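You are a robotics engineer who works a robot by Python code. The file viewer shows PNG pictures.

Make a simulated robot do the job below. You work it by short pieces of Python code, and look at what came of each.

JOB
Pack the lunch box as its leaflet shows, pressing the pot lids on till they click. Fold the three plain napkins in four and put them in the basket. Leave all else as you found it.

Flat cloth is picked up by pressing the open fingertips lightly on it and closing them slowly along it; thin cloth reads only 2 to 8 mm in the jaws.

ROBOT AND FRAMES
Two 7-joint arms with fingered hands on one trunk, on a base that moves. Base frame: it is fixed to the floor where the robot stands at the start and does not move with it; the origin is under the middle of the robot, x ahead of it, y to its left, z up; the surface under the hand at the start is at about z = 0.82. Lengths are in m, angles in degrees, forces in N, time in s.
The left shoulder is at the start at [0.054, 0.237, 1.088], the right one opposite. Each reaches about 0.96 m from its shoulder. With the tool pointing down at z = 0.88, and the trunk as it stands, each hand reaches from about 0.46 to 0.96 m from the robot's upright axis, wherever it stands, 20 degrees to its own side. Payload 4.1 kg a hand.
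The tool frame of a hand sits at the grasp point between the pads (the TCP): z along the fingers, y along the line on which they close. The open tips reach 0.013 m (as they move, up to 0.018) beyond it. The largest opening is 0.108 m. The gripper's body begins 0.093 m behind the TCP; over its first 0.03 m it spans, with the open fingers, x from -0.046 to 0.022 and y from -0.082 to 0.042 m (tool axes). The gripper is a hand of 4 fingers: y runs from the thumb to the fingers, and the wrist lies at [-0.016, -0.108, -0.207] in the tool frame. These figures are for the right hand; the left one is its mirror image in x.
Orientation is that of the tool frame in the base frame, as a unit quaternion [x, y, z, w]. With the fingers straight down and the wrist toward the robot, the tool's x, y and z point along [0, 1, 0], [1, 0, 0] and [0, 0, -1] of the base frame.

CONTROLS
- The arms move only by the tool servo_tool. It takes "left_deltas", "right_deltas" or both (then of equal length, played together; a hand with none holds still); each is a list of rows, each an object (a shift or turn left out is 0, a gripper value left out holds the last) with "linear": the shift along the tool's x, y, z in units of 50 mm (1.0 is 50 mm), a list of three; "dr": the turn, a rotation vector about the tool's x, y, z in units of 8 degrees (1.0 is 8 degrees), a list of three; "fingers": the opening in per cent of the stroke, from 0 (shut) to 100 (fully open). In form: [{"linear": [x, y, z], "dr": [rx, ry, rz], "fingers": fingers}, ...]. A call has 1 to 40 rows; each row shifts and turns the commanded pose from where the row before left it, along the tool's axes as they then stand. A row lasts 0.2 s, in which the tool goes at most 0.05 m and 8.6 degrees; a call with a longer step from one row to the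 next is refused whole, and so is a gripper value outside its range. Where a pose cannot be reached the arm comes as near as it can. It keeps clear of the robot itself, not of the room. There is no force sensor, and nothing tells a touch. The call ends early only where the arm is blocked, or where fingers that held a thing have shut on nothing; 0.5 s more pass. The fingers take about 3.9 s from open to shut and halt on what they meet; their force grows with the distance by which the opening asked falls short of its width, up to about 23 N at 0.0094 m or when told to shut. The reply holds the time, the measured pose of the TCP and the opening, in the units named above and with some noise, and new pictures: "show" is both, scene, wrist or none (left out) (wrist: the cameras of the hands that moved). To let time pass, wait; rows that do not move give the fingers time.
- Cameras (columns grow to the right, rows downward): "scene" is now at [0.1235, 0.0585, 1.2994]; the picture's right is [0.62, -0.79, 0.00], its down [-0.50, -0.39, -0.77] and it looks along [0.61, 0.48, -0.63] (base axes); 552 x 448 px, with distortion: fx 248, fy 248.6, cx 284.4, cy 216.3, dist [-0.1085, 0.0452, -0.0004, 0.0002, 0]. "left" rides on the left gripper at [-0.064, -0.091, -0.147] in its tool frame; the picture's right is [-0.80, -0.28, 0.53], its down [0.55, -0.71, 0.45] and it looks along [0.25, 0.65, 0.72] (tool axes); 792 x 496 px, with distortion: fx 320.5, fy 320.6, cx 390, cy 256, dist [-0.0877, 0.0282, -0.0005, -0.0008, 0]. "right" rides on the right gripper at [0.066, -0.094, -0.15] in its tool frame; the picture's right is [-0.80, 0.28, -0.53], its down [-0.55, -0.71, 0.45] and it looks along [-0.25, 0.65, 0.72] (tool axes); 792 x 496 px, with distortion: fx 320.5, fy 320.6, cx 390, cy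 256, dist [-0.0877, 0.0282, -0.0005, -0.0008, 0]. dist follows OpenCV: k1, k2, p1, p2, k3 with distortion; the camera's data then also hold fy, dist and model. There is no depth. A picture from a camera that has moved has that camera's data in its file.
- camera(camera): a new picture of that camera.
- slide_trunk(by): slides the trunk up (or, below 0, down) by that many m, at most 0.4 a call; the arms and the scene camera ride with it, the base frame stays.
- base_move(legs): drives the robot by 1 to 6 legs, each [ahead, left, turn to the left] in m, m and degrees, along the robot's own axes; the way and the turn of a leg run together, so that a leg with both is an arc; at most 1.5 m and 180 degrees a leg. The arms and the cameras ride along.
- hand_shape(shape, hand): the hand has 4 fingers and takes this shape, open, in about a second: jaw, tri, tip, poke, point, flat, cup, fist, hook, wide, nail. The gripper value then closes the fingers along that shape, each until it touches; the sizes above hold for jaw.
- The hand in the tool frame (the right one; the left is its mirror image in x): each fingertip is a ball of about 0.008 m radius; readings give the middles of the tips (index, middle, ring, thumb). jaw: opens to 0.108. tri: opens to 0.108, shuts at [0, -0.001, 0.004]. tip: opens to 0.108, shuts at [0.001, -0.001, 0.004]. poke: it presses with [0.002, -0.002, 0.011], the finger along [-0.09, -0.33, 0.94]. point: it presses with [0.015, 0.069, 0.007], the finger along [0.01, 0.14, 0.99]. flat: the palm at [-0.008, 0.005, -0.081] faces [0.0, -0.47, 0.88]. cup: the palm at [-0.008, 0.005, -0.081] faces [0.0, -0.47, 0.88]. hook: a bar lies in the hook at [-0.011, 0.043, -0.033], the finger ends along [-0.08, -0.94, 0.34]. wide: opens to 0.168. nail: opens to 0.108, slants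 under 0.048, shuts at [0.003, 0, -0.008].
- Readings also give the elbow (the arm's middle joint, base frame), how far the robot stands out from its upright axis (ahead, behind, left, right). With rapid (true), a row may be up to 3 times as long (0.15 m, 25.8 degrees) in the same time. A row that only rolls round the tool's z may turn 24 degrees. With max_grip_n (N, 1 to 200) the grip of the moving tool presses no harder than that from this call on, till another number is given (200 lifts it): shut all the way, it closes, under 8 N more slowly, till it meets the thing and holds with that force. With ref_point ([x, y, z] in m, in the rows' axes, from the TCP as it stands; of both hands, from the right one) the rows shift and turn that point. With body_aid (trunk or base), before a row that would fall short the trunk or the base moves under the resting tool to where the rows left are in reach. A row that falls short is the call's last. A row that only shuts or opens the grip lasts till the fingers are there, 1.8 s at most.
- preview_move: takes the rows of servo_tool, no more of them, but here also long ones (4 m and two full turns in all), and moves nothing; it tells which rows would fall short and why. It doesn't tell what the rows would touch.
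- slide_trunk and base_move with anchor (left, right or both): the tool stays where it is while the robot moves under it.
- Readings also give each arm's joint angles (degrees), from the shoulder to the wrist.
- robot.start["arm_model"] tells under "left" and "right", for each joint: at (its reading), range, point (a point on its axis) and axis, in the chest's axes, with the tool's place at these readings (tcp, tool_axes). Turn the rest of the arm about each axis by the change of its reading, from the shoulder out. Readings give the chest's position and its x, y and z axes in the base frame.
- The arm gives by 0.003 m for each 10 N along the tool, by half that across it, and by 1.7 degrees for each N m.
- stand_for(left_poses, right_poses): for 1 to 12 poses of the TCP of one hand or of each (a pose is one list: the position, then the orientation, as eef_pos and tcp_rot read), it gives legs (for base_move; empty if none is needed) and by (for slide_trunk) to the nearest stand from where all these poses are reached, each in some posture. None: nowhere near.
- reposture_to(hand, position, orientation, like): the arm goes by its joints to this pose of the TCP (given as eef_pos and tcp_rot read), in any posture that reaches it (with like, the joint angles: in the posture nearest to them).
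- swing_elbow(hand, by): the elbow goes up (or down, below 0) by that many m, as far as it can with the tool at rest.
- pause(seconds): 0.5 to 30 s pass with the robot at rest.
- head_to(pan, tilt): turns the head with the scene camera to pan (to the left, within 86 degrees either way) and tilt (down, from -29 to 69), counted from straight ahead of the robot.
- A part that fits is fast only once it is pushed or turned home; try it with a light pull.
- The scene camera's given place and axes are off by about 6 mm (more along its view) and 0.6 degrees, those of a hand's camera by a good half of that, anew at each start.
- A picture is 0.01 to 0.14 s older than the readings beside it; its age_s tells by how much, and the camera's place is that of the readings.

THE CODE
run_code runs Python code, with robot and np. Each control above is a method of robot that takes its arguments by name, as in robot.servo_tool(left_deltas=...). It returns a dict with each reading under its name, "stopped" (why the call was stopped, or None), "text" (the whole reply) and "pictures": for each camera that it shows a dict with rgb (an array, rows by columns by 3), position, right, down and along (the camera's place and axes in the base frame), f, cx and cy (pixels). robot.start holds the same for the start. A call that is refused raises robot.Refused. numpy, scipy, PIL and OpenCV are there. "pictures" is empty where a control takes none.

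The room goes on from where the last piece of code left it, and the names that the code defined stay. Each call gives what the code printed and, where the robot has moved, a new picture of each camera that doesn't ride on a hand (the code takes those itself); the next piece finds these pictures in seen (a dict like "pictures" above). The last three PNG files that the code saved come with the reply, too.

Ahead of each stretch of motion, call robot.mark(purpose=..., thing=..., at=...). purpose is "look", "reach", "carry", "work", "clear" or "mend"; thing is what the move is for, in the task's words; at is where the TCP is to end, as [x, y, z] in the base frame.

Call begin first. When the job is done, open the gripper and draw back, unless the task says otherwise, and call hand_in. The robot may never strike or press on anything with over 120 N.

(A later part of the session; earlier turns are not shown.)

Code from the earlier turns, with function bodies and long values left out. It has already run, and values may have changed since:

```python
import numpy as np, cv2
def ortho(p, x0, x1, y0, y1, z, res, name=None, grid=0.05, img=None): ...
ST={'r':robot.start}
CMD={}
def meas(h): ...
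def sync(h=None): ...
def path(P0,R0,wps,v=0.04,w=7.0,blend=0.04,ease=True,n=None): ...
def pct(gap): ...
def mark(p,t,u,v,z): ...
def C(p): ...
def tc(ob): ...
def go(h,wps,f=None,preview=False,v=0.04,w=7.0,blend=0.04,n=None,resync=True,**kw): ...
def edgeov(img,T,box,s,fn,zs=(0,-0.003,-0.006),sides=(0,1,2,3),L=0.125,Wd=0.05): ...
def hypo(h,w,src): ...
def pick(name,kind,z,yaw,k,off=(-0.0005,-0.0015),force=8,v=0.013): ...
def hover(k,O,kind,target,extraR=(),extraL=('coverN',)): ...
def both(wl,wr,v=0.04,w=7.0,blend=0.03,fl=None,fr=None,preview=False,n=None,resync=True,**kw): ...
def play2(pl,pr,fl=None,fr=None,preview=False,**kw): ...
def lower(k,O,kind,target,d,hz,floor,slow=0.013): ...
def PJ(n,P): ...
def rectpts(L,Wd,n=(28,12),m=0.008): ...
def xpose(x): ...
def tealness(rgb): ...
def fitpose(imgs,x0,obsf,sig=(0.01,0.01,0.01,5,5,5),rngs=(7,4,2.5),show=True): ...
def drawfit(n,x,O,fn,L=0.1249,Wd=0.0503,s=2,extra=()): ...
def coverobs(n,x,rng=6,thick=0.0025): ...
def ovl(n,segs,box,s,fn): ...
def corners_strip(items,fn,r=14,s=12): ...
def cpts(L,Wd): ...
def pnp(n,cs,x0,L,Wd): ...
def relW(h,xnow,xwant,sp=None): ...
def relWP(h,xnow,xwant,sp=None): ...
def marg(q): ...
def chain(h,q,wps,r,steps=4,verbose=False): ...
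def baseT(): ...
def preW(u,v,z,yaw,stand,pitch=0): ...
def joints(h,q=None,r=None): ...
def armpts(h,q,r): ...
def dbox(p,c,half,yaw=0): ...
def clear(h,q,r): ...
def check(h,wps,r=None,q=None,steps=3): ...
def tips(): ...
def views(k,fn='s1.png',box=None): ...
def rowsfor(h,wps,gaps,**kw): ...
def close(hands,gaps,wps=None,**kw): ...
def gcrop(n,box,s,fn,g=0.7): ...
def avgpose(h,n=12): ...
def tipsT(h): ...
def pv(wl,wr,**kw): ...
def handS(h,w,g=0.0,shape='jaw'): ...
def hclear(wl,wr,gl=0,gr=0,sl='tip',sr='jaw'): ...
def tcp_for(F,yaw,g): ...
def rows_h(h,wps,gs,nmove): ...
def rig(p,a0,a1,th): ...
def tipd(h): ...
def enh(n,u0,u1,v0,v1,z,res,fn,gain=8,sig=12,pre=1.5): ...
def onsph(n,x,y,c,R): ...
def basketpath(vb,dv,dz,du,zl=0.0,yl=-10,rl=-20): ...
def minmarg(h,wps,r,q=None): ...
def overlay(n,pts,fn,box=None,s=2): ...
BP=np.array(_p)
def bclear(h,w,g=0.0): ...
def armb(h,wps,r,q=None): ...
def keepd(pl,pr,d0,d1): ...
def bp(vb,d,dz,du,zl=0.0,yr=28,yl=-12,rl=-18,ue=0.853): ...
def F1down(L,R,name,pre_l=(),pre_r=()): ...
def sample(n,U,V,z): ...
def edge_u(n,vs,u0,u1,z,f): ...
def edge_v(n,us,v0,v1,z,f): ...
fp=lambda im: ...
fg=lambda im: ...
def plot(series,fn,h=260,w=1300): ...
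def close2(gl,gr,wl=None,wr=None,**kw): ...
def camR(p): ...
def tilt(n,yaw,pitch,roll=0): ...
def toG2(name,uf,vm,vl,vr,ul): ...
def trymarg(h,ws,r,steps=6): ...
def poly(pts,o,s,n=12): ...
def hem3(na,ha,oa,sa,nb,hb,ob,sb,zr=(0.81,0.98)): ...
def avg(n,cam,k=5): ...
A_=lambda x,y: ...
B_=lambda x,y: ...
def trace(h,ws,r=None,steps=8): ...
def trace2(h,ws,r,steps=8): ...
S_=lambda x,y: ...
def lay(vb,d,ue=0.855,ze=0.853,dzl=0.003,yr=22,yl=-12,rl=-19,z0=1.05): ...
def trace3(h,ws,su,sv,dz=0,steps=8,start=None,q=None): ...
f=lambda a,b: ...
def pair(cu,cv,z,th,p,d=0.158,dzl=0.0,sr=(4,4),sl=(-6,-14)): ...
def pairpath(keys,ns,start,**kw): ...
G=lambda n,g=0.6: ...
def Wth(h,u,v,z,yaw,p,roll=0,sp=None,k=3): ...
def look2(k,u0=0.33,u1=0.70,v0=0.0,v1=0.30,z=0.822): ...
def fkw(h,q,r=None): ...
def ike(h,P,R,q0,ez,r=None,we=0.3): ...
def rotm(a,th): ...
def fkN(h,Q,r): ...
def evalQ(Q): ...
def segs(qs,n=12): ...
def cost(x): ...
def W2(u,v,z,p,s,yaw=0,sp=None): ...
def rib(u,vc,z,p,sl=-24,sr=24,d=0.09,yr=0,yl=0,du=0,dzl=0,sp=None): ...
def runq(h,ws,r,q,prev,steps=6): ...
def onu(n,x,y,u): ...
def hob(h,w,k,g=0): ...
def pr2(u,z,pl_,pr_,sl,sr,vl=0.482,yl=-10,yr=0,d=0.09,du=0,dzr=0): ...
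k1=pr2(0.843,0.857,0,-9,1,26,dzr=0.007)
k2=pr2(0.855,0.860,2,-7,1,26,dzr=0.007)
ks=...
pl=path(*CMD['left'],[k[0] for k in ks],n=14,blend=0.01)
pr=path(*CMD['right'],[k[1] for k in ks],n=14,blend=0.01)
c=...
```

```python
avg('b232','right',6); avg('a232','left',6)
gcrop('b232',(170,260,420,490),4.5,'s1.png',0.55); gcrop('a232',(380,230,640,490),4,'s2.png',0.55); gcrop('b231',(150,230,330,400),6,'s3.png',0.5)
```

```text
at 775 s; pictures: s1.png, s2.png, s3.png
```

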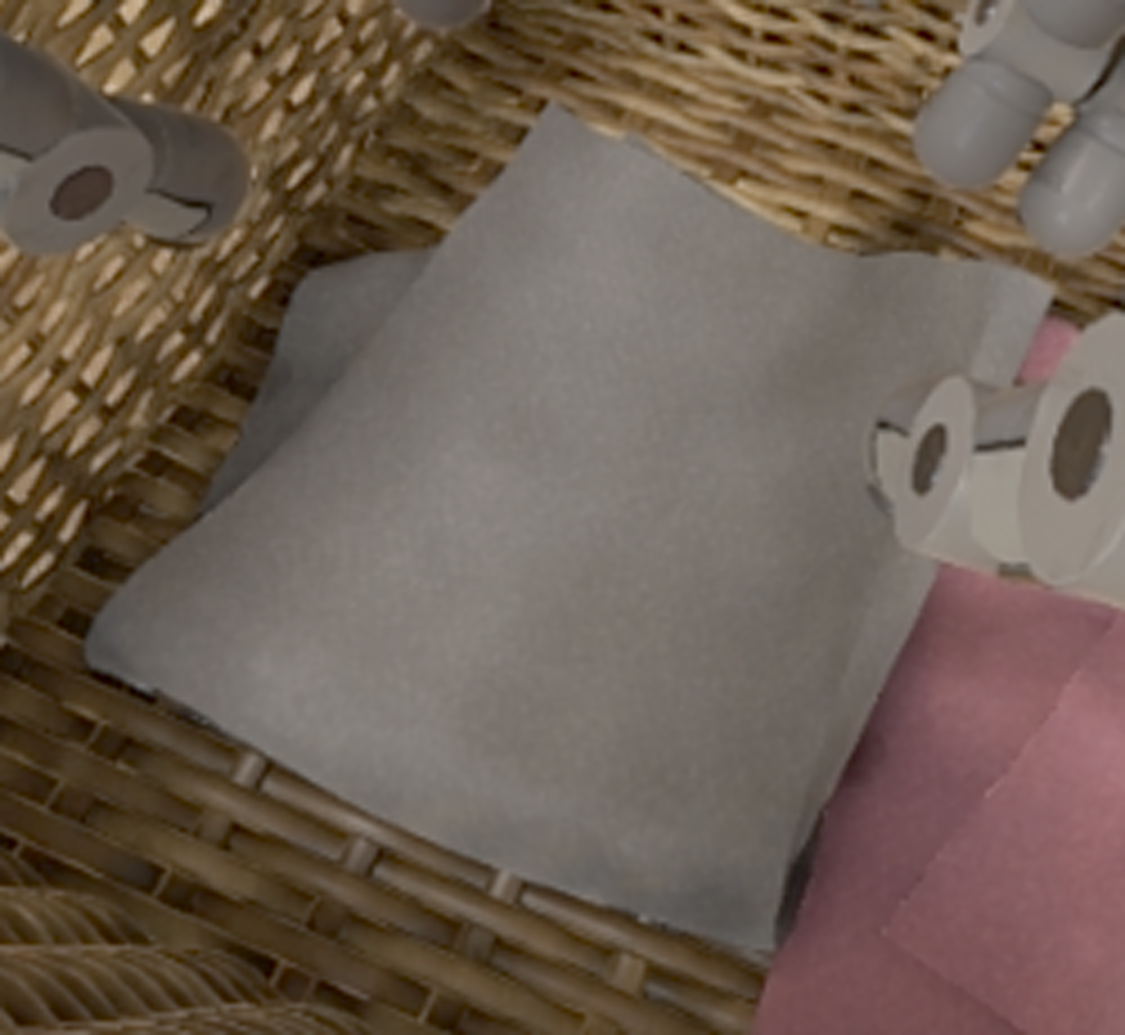

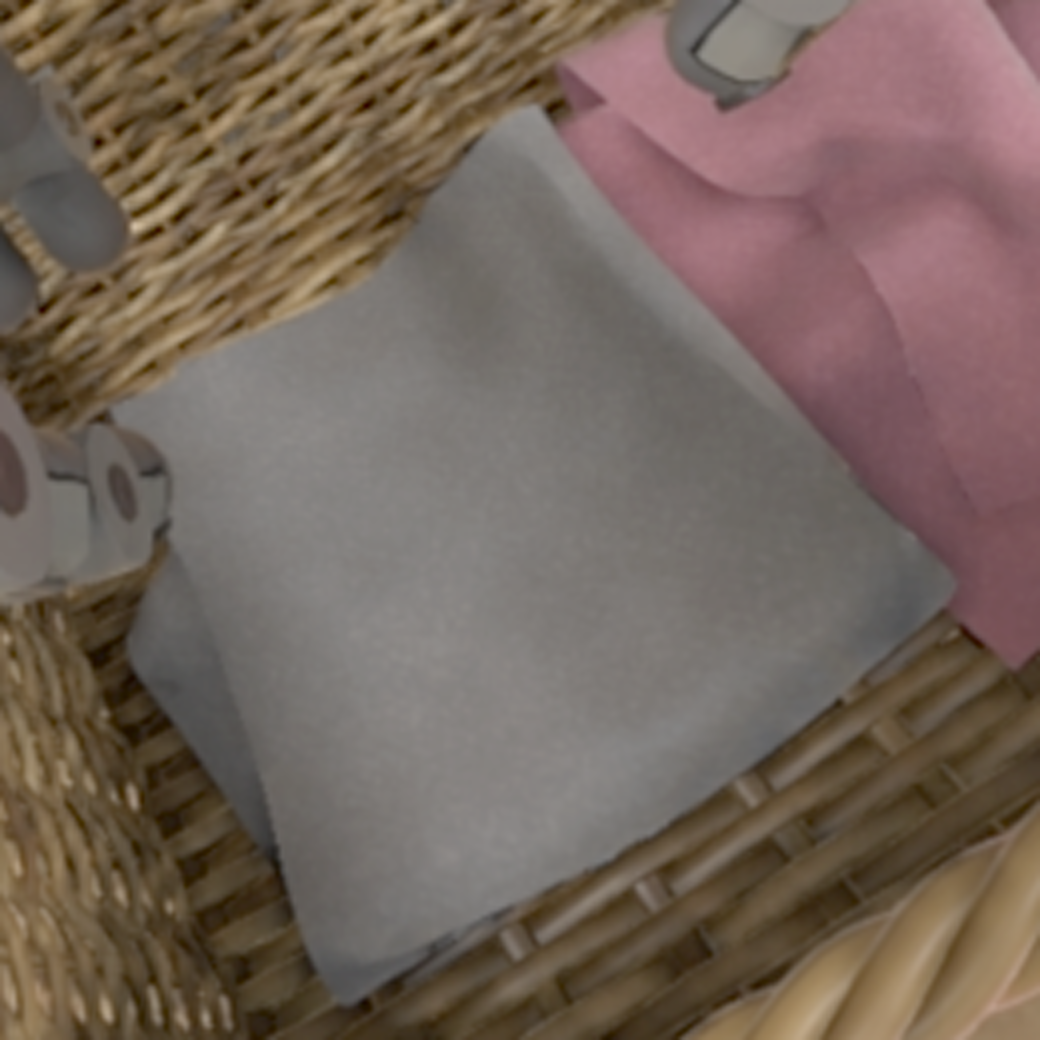

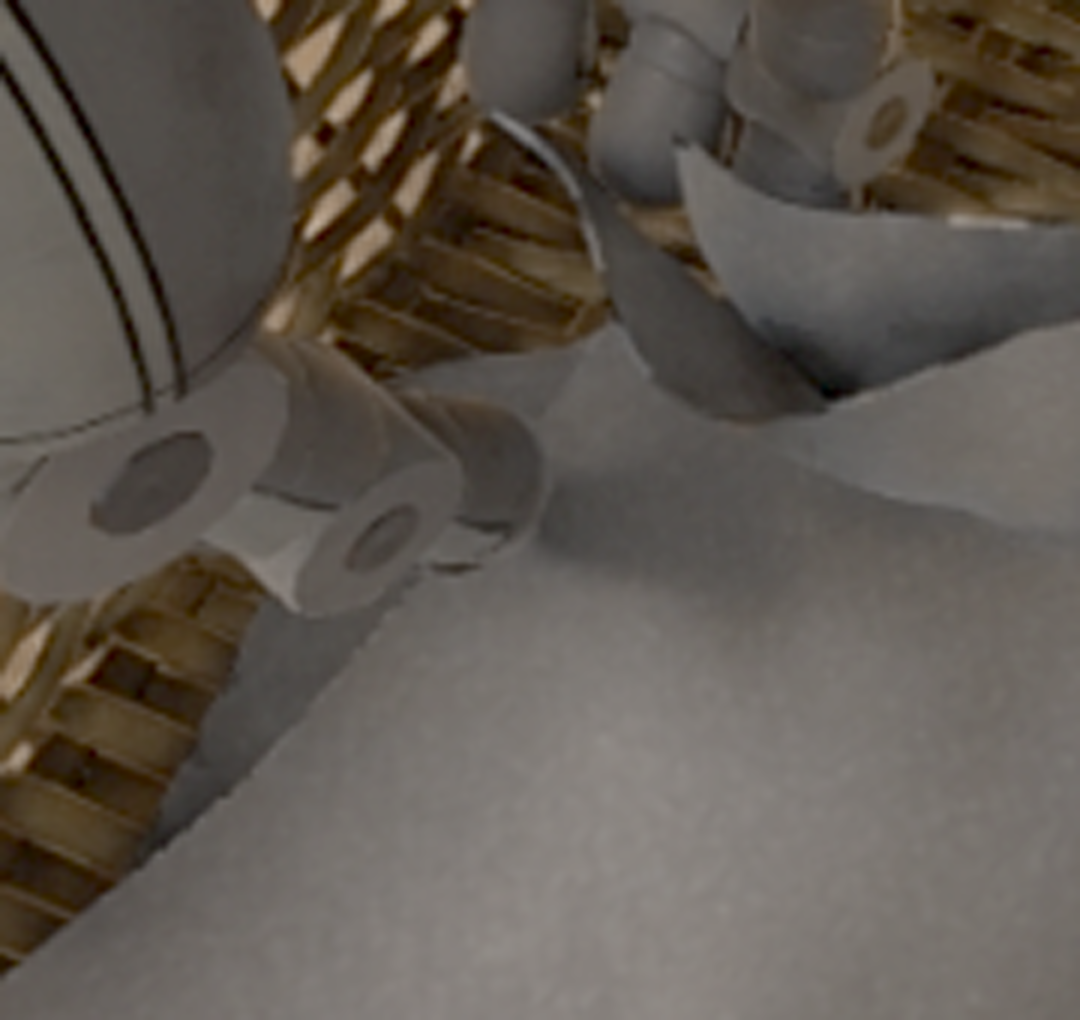

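```python
sync()
for p_ in (0,-5,-10,-15):
    for u in (0.775,0.765):
        w=W2(u,0.468,0.842,p_,0,-6)
        o,q=runq('left',[w],ST['r'],np.array(ST['r']['left_joint angles']),meas('left'))
        print(p_,u,bclear('left',w,0.0),o[0])
print(BP[:,2].min(),BP.shape)
```

```text
0 0.775 (-0.009, 9, 0.146) (37, 0.0, [46, 14, -38, 79, 16, -76, 42], [0.4, 0.68, 0.96], 'tb', 0.088, 'bk', 0.014, 'sh', 0.135)
0 0.765 (-0.019, 9, 0.153) (37, 0.0, [45, 14, -38, 82, 15, -78, 42], [0.39, 0.68, 0.96], 'tb', 0.083, 'bk', 0.016, 'sh', 0.141)
-5 0.775 (-0.002, 9, 0.127) (36, 0.0, [49, 13, -37, 76, 20, -79, 40], [0.41, 0.67, 0.98], 'tb', 0.102, 'bk', 0.021, 'sh', 0.117)
-5 0.765 (-0.011, 9, 0.134) (34, 0.0, [48, 14, -37, 78, 20, -81, 41], [0.4, 0.68, 0.97], 'tb', 0.096, 'bk', 0.02, 'sh', 0.123)
-10 0.775 (0.006, 9, 0.11) (33, 0.0, [52, 13, -37, 71, 25, -82, 39], [0.42, 0.66, 0.99], 'tb', 0.117, 'bk', 0.029, 'sh', 0.102)
-10 0.765 (-0.004, 9, 0.116) (32, 0.0, [50, 13, -37, 74, 24, -83, 39], [0.42, 0.67, 0.99], 'tb', 0.11, 'bk', 0.026, 'sh', 0.107)
-15 0.775 (0.013, 22, 0.094) (31, 0.0, [55, 12, -36, 66, 29, -84, 37], [0.43, 0.65, 1.01], 'tb', 0.131, 'bk', 0.038, 'sh', 0.089)
-15 0.765 (0.004, 9, 0.1) (29, 0.0, [53, 12, -36, 69, 28, -86, 38], [0.43, 0.66, 1.0], 'tb', 0.125, 'bk', 0.034, 'sh', 0.093)
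0.825 (1800, 3)
at 775 s; pictures: none, as the robot has not moved
```

```python
wl=[W2(0.805,0.470,0.90,-10,-2,-6),W2(0.797,0.466,0.856,-14,0,-6,0.015)]
wr=[W2(0.84,0.31,0.96,10,16,0),W2(0.85,0.298,0.945,15,10,0)]
pl=path(*CMD['left'],wl,n=9); pr=path(*CMD['right'],wr,n=9)
c=(min(hclear(a,b,0.01,0.045,'jaw','jaw')[0] for a,b in zip(pl,pr)),min(bclear('left',a,0.015)[0] for a in pl),min(bclear('right',a,0.045)[0] for a in pr)); print(c); assert min(c)>0.008
mark('reach','grey napkin',0.797,0.466,0.845)
play2(pl,pr,fl=pct(0.014),fr=pct(0.045))
print(tipsT('left'))
go('left',[W2(0.797,0.466,0.845,-14,0,-6,0.006)]); print(tipsT('left'))
views(233,'s1.png')
```

```text
(0.037, 0.018, 0.035)
left t 777.7 T [0.7977 0.4654 0.8556] err mm [ 0.7 -0.6 -0.4] rot err [-0.2 -0.2  0.2] gap 0.0146 q [58.1, 10.9, -35.8, 61.1, 29.3, -82.0, 35.6] elbow [0.44 0.64 1.03] stopped None
right t 777.7 T [0.8497 0.2979 0.9454] err mm [-0.3 -0.1  0.4] rot err [-0.1  0.2 -0.3] gap 0.0454 q [50.5, 23.9, -36.8, 81.3, 18.6, -63.1, 50.7] elbow [0.41 0.08 1.01] stopped None
[[0.8095 0.4563 0.8475]
 [0.8126 0.4741 0.8481]
 [0.8144 0.4916 0.8514]
 [0.7816 0.4671 0.857 ]]
left t 778.4 T [0.797  0.4661 0.8467] err mm [0.  0.1 1.7] rot err [ 0.4 -0.2 -0.2] gap 0.0147 q [57.7, 10.7, -36.3, 60.3, 29.0, -81.2, 35.1] elbow [0.44 0.64 1.03] stopped None
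[[0.8087 0.4571 0.8385]
 [0.8115 0.4745 0.8396]
 [0.8139 0.4923 0.8428]
 [0.7809 0.468  0.8481]]
at 778 s; pictures: scene, s1.png
```

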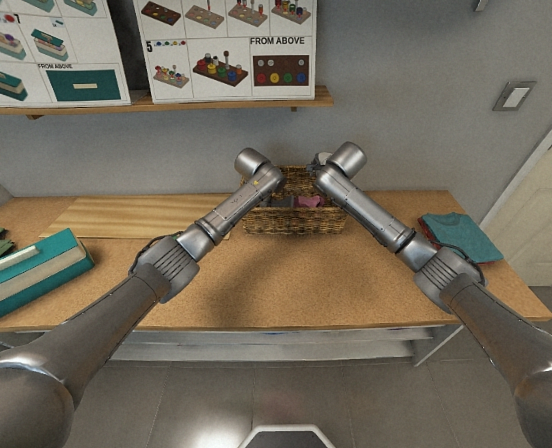

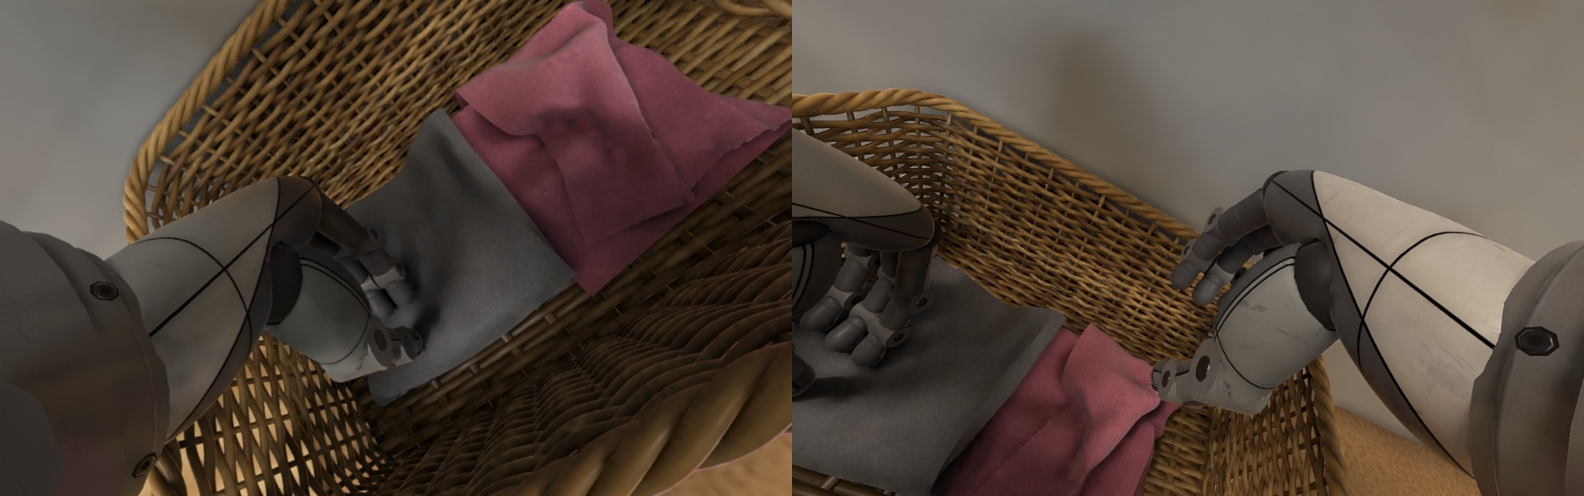

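```python
w=W2(0.774,0.469,0.845,-15,0,-6,0.005); print(bclear('left',w,0.014))
mark('work','grey napkin',0.774,0.469,0.845)
go('left',[w]); print(tipsT('left'))
views(234,'s1.png'); avg('a234','left',3); avg('b234','right',3)
ortho(C('a234'),0.70,0.95,0.22,0.54,0.84,0.0004,'s2.png',0.02,img=G('a234')); ortho(C('b234'),0.70,0.95,0.22,0.54,0.84,0.0004,'s3.png',0.02,img=G('b234'))
```

```text
(0.013, 9, 0.092)
left t 780.0 T [0.7751 0.4686 0.847 ] err mm [ 1.1 -0.4  2. ] rot err [ 0.  -0.1 -0.2] gap 0.0145 q [54.8, 11.7, -35.5, 66.8, 28.5, -85.2, 36.3] elbow [0.43 0.65 1.01] stopped None
[[0.7871 0.4576 0.839 ]
 [0.7894 0.4769 0.8396]
 [0.792  0.4947 0.8427]
 [0.759  0.4704 0.8487]]
at 780 s; pictures: scene, s1.png, s2.png, s3.png
```

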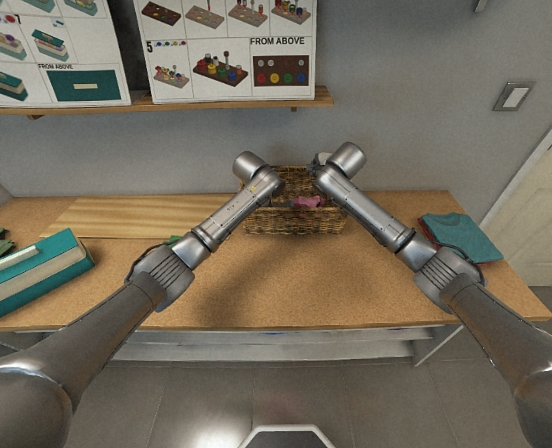

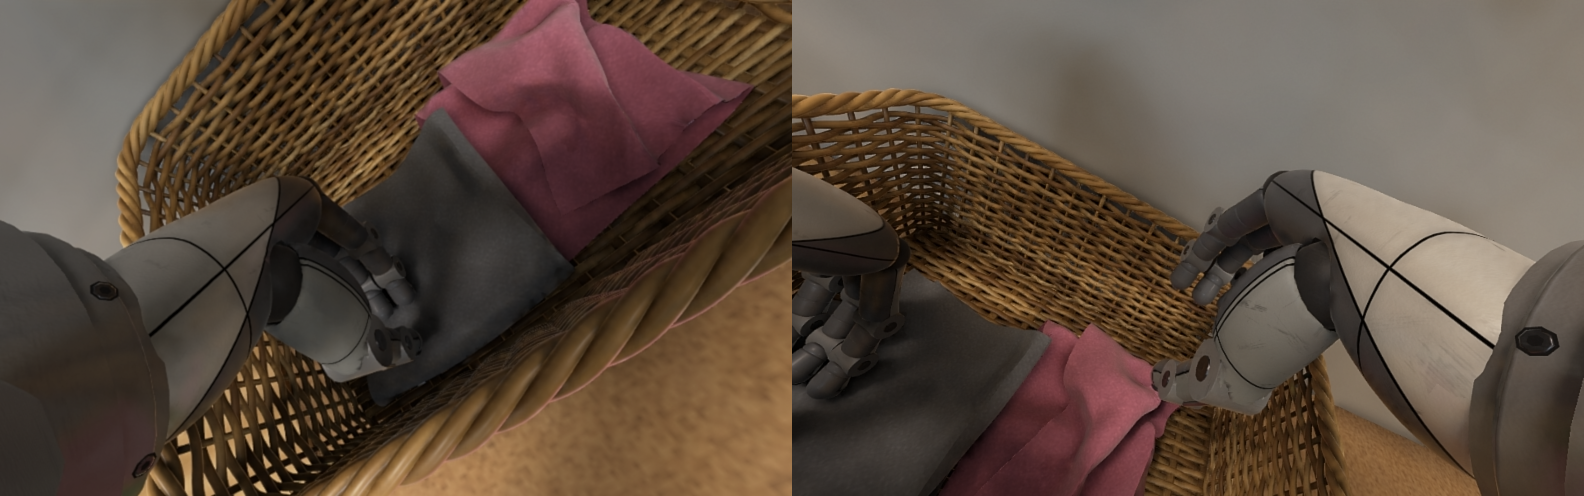

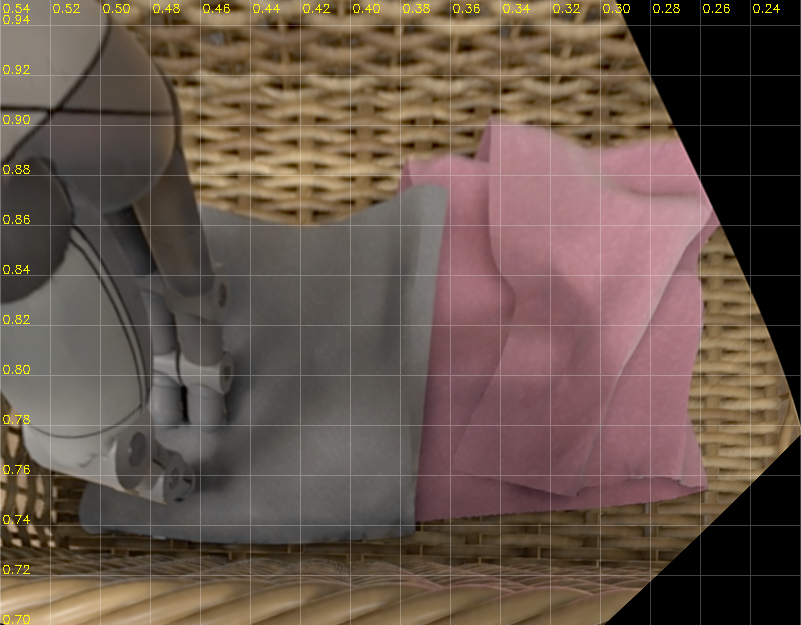

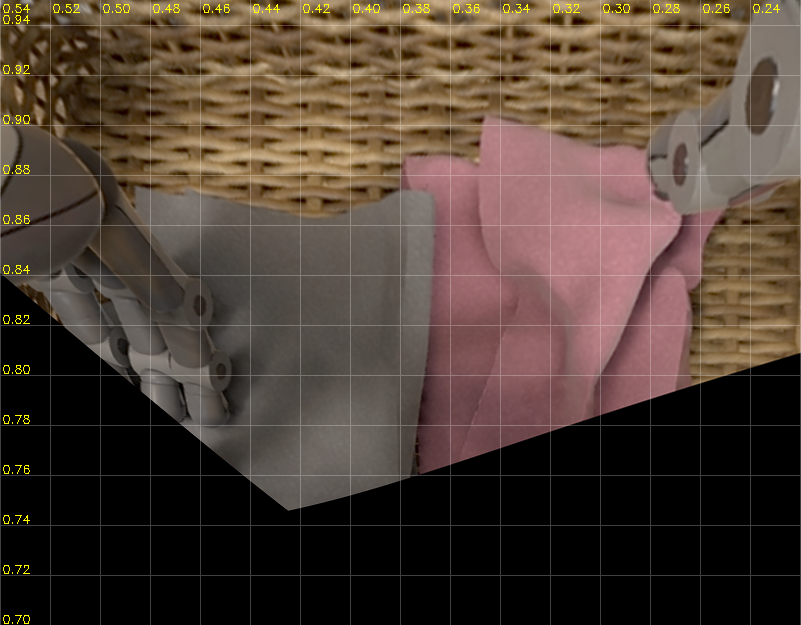

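```python
gcrop('a234',(400,0,780,280),3,'s1.png',0.6); gcrop('b234',(130,290,420,496),4,'s2.png',0.6)
tc([('a234',440,76),('b234',1092-792,323)]); tc([('a234',417,116),('b234',1047-792,321)]); tc([('a234',443,109),('b234',1052-792,338)])
```

```text
[0.9055 0.344  0.8348] [array([-2.6, -1.2]), array([-0.1,  2.4])]
[0.885  0.3773 0.8396] [array([-1.1, -0.5]), array([-0. ,  1.1])]
[0.8647 0.3646 0.8506] [array([-2.2, -1. ]), array([-0.2,  2.2])]
at 780 s; pictures: s1.png, s2.png
```

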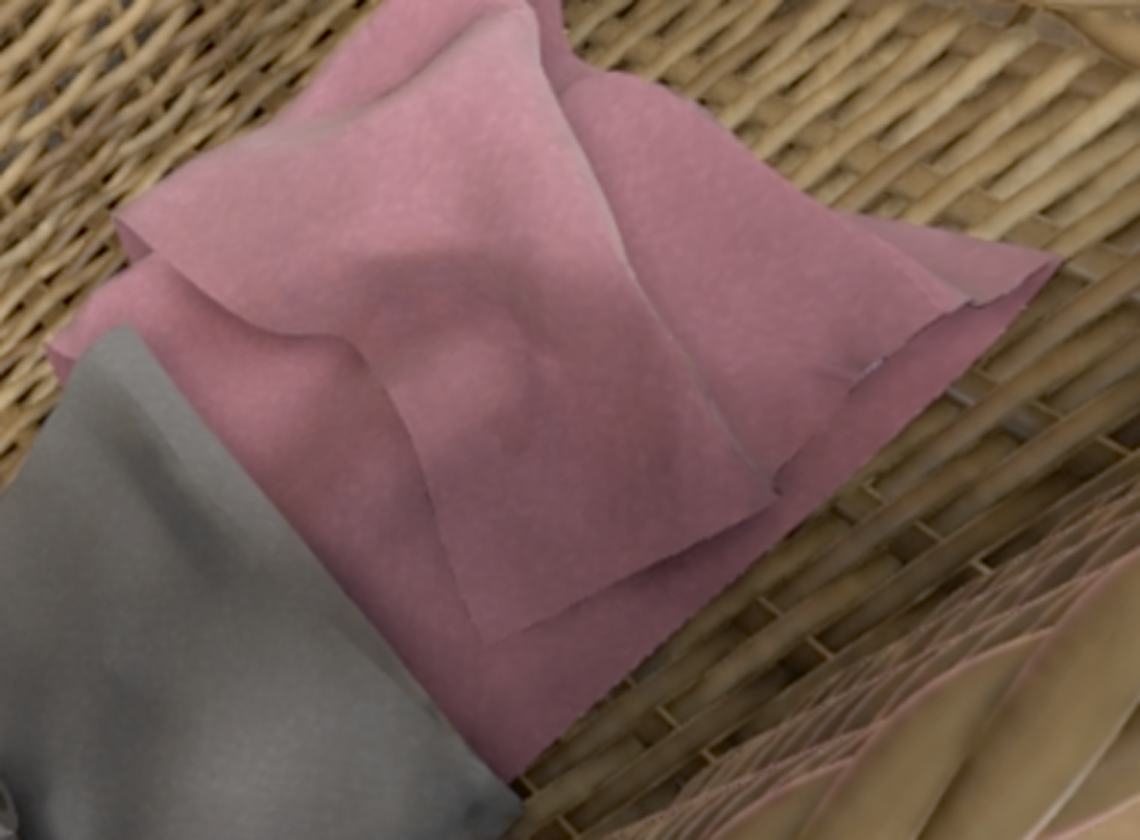

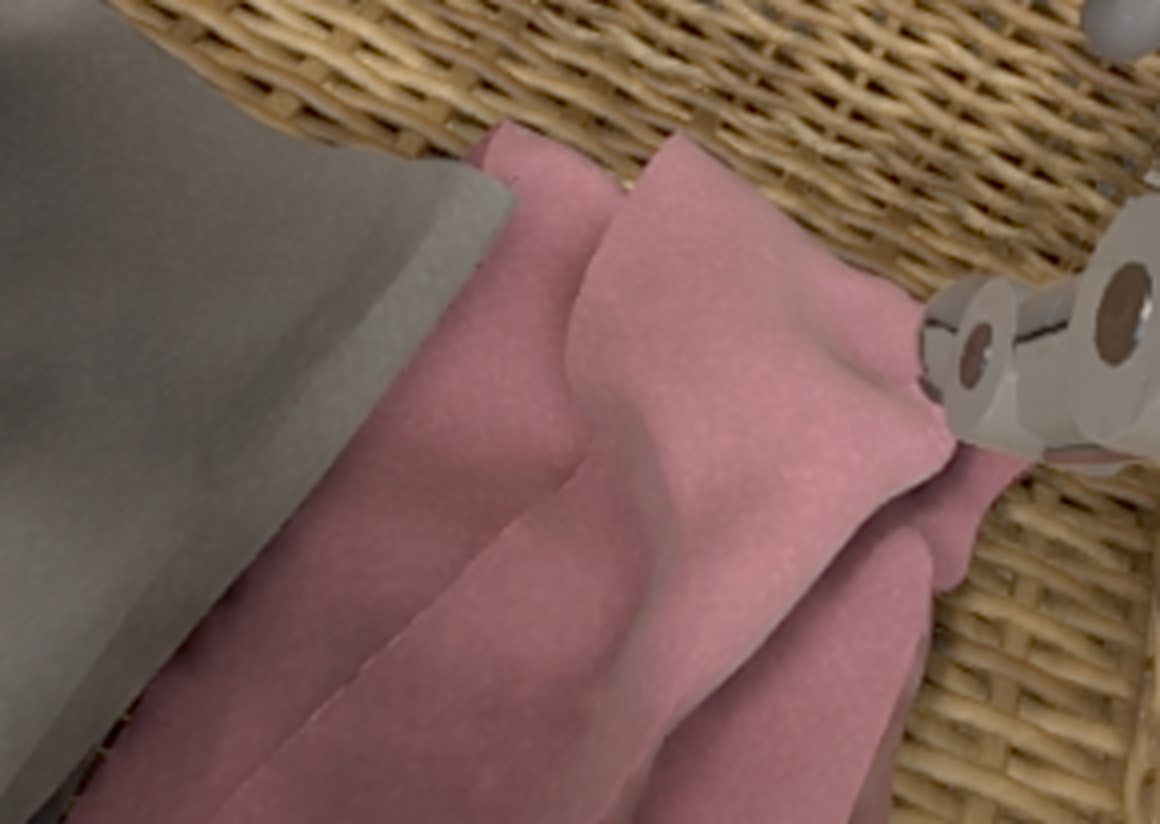

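```python
sync(); wl=(CMD['left'][0],CMD['left'][1])
print(np.round(BP[(abs(BP[:,1]-0.31)<0.006)&(BP[:,0]>0.85)],3)[:14])
for g in (0.036,):
  for p_ in (2,6,10,14):
    for u in (0.862,0.868,0.874):
        w=W2(u,0.312,0.846,p_,3,0); Ph,Rh=handS('right',w,g)
        print(p_,u,bclear('right',w,g),hclear(wl,w,0.014,g,'jaw','jaw')[0],'thumb',Ph[12].round(3),'idx',Ph[16].round(3))
print(runq('right',[W2(0.868,0.312,0.846,8,3,0)],ST['r'],np.array(ST['r']['right_joint angles']),meas('right'))[0])
```

```text
[[0.922 0.308 0.825]
 [0.922 0.314 0.825]
 [0.924 0.307 0.84 ]
 [0.924 0.313 0.84 ]
 [0.926 0.306 0.855]
 [0.926 0.312 0.855]
 [0.929 0.305 0.87 ]
 [0.929 0.311 0.87 ]
 [0.931 0.31  0.884]
 [0.933 0.31  0.899]
 [0.936 0.309 0.914]
 [0.936 0.315 0.914]
 [0.938 0.308 0.929]
 [0.938 0.315 0.929]]
2 0.862 (0.002, 22, 0.104) 0.014 thumb [0.835 0.312 0.841] idx [0.888 0.321 0.843]
2 0.868 (-0.004, 22, 0.102) 0.018 thumb [0.841 0.312 0.841] idx [0.894 0.321 0.843]
2 0.874 (-0.009, 22, 0.1) 0.023 thumb [0.847 0.312 0.841] idx [0.9   0.321 0.843]
6 0.862 (0.005, 22, 0.117) 0.01 thumb [0.836 0.312 0.839] idx [0.888 0.321 0.845]
6 0.868 (-0.0, 22, 0.115) 0.014 thumb [0.842 0.312 0.839] idx [0.894 0.321 0.845]
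6 0.874 (-0.006, 14, 0.112) 0.018 thumb [0.848 0.312 0.839] idx [0.9   0.321 0.845]
10 0.862 (0.008, 22, 0.132) 0.01 thumb [0.836 0.312 0.837] idx [0.888 0.321 0.847]
10 0.868 (0.002, 18, 0.129) 0.013 thumb [0.842 0.312 0.837] idx [0.894 0.321 0.847]
10 0.874 (-0.004, 18, 0.126) 0.016 thumb [0.848 0.312 0.837] idx [0.9   0.321 0.847]
14 0.862 (0.009, 0, 0.147) 0.014 thumb [0.837 0.312 0.836] idx [0.888 0.321 0.849]
14 0.868 (0.005, 22, 0.144) 0.016 thumb [0.843 0.312 0.836] idx [0.894 0.321 0.849]
14 0.874 (-0.001, 22, 0.141) 0.018 thumb [0.849 0.312 0.836] idx [0.9   0.321 0.849]
[(39, 0.0, [54, 16, -43, 60, 18, -57, 49], [0.43, 0.14, 1.01], 'tb', 0.116, 'bk', 0.008, 'sh', 0.112)]
at 780 s; pictures: none, as the robot has not moved
```

```python
ws=[W2(0.862,0.305,0.89,7,7,0,0.02),W2(0.865,0.307,0.847,4,6,0,0.012)]
pr=path(*CMD['right'],ws,blend=0.02)
c=(min(hclear(wl,b,0.014,0.036,'jaw','jaw')[0] for b in pr),min(bclear('right',b,0.036)[0] for b in pr)); print(c,runq('right',ws,ST['r'],np.array(ST['r']['right_joint angles']),meas('right'))[0]); assert c[0]>0.01 and c[1]>0
mark('mend','pink napkin',0.865,0.307,0.847)
go('right',ws,f=pct(0.036),blend=0.02); print(tipsT('right'))
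views(235,'s1.png')
```

```text
(0.015, 0.0) [(43, 0.0, [55, 20, -40, 67, 23, -62, 47], [0.43, 0.11, 1.02], 'tb', 0.133, 'bk', 0.057, 'sh', 0.077), (40, 0.0, [55, 17, -42, 59, 24, -58, 46], [0.43, 0.13, 1.02], 'tb', 0.127, 'bk', 0.023, 'sh', 0.104)]
Traceback (most recent call last):
  File "code384", line 4, in <module>
    c=(min(hclear(wl,b,0.014,0.036,'jaw','jaw')[0] for b in pr),min(bclear('right',b,0.036)[0] for b in pr)); print(c,runq('right',ws,ST['r'],np.array(ST['r']['right_joint angles']),meas('right'))[0]); assert c[0]>0.01 and c[1]>0
                                                                                                                                                                                                                 ^^^^^^^^^^^^^^^^^^^^
AssertionError
at 780 s; pictures: none, as the robot has not moved
```

```python
ws=[W2(0.860,0.303,0.89,7,8,-2,0.02),W2(0.863,0.305,0.847,4,8,-3,0.012)]
pr=path(*CMD['right'],ws,blend=0.02)
c=(min(hclear(wl,b,0.014,0.036,'jaw','jaw')[0] for b in pr),min(bclear('right',b,0.036)[0] for b in pr)); print(c); assert c[0]>0.01 and c[1]>0.001
mark('mend','pink napkin',0.863,0.305,0.847)
go('right',ws,f=pct(0.036),blend=0.02); print(tipsT('right'))
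views(235,'s1.png')
```

```text
(0.016, 0.003)
right t 782.1 T [0.8637 0.3058 0.8487] err mm [0.7 0.8 1.7] rot err [ 0.2 -0.5  0.5] gap 0.038 q [53.6, 17.1, -39.3, 61.5, 22.4, -59.0, 48.2] elbow [0.42 0.13 1.01] stopped None
[[0.8902 0.3138 0.8479]
 [0.8883 0.2959 0.8451]
 [0.8882 0.278  0.8474]
 [0.8373 0.306  0.8438]]
at 782 s; pictures: scene, s1.png
```

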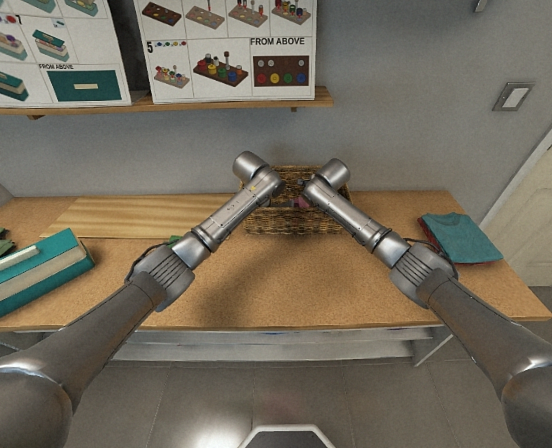

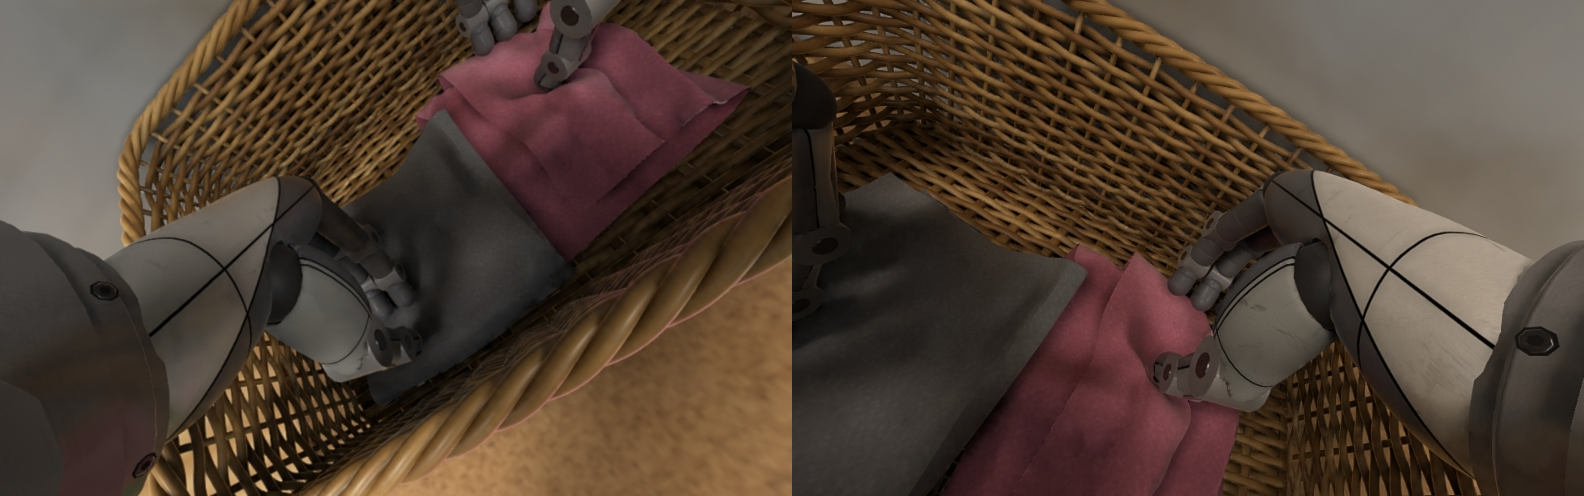

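```python
ws=[W2(0.857,0.305,0.8455,0,8,-3),W2(0.847,0.305,0.847,-3,8,-3)]
print([(hclear(wl,w,0.014,0.02,'jaw','jaw')[0],bclear('right',w,0.024)[0]) for w in ws])
close(['right'],[0.032,0.028,0.024,0.02,0.016,0.012,0.006,0.0,0.0],wps={'right':ws})
print(tipd('right'))
views(236,'s1.png')
```

```text
[(0.024, 0.01), (0.023, 0.018)]
right t 784.5 T [0.8476 0.3053 0.8471] err mm [0.6 0.3 0.1] rot err [ 0.1 -0.3 -0. ] gap 0.0087 q [55.3, 16.9, -38.3, 60.9, 28.2, -65.8, 45.8] elbow [0.43 0.14 1.02] stopped None
(array([[0.8598, 0.3151, 0.8446],
       [0.8578, 0.2948, 0.8423],
       [0.8539, 0.278 , 0.8414],
       [0.8462, 0.3083, 0.8482]]), array([0.0156, 0.0188]))
at 784 s; pictures: scene, s1.png
```

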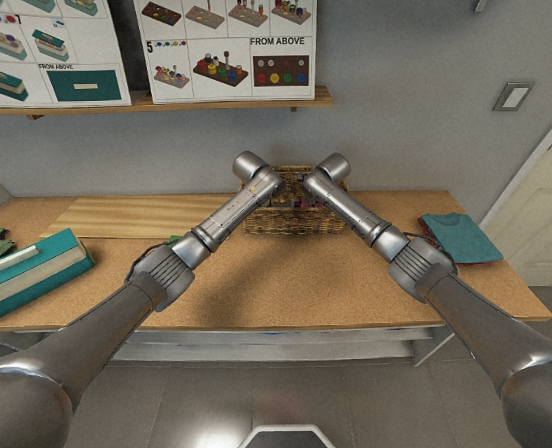

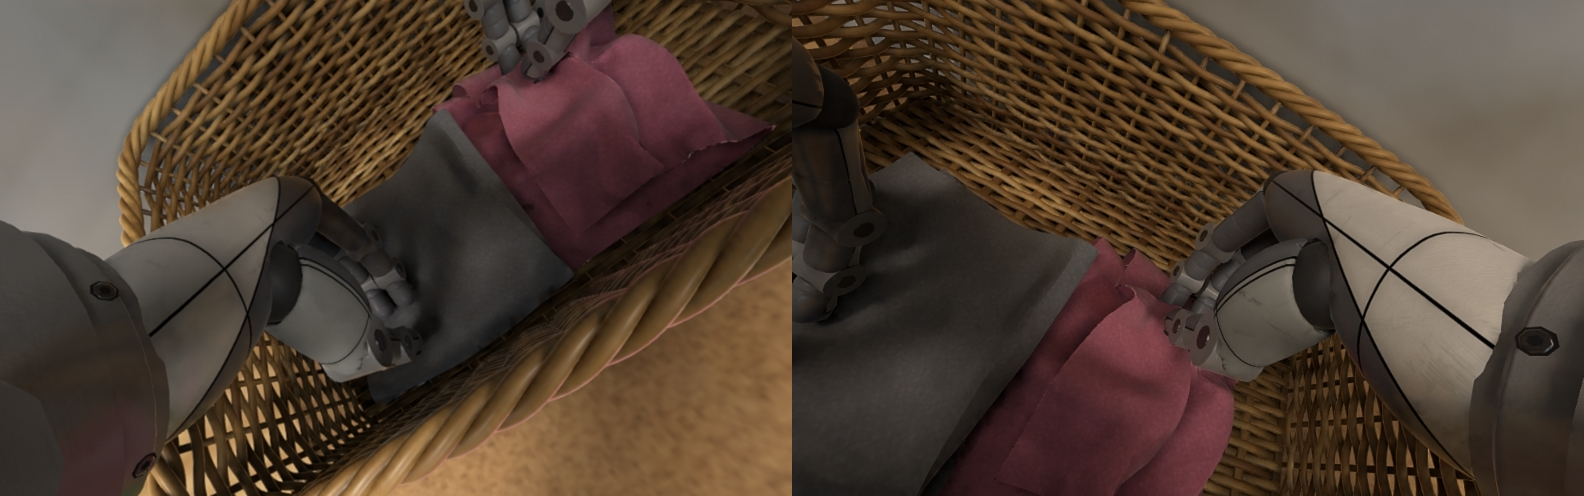

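```python
avg('a236','left',4); avg('b236','right',4)
gcrop('a236',(410,0,660,170),4.5,'s1.png',0.55); gcrop('b236',(270,210,460,400),5.5,'s2.png',0.55)
```

```text
at 784 s; pictures: s1.png, s2.png
```

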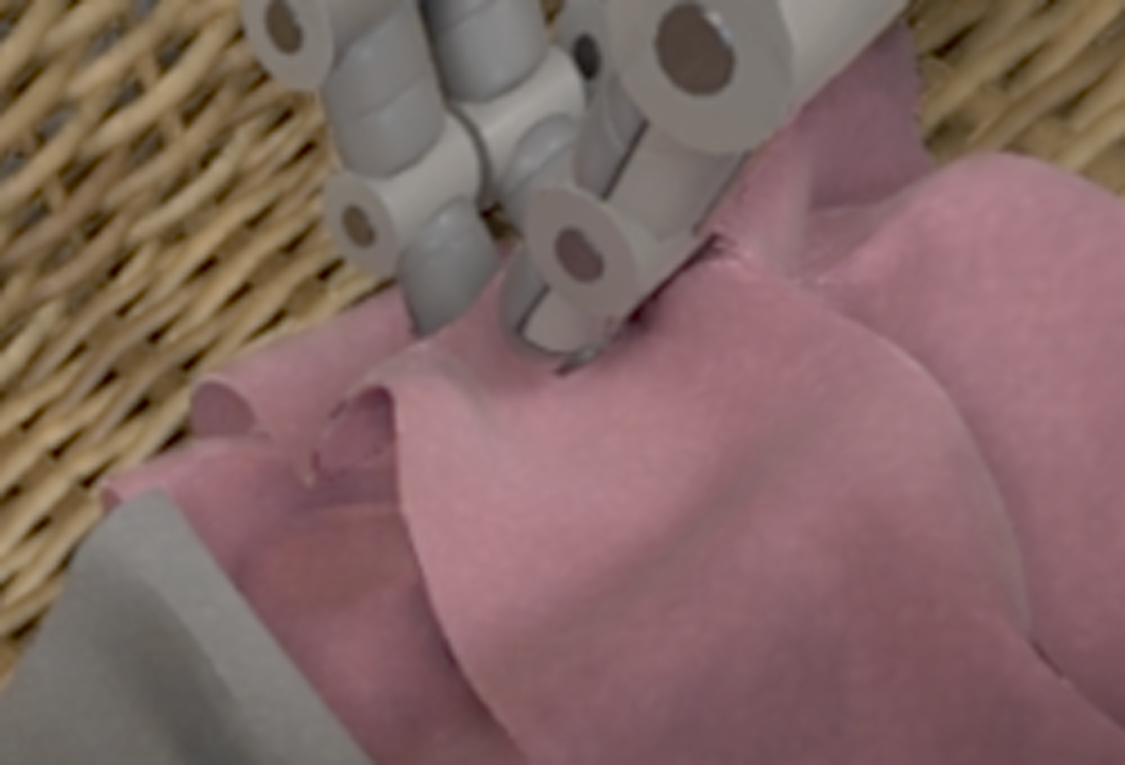

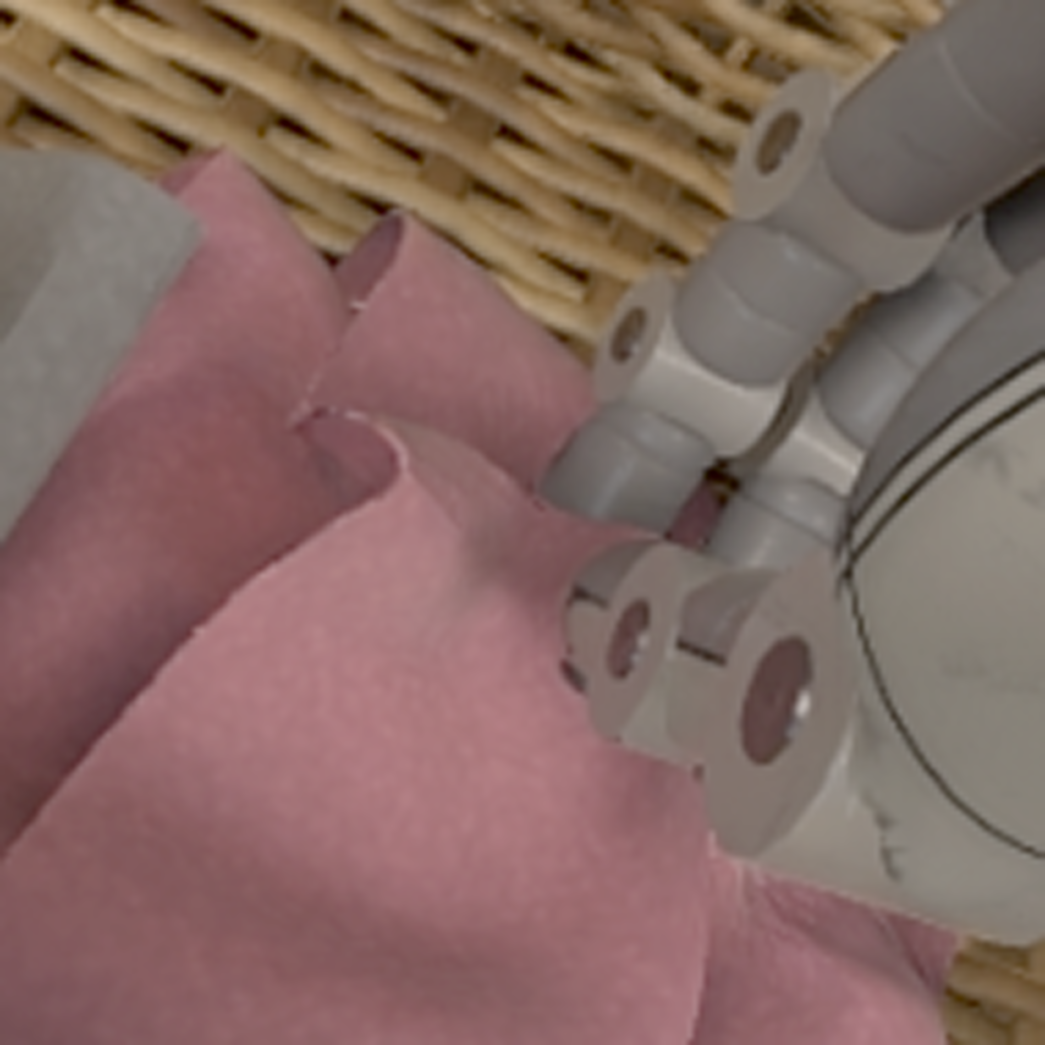

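```python
mark('mend','pink napkin',0.84,0.295,0.882)
go('right',[W2(0.84,0.295,0.882,-1,8,-3,0.009)])
print(tipd('right')[1])
views(237,'s1.png')
gcrop('a237',(400,0,792,290),3,'s2.png',0.55); gcrop('b237',(230,230,520,496),4,'s3.png',0.55)
```

```text
right t 786.0 T [0.8399 0.2943 0.882 ] err mm [-0.1 -0.7  0. ] rot err [ 0.1  0.4 -0. ] gap 0.0081 q [54.7, 20.4, -37.7, 68.9, 28.7, -70.3, 47.4] elbow [0.43 0.11 1.02] stopped None
[0.0156 0.0175]
at 786 s; pictures: scene, s1.png, s2.png, s3.png
```

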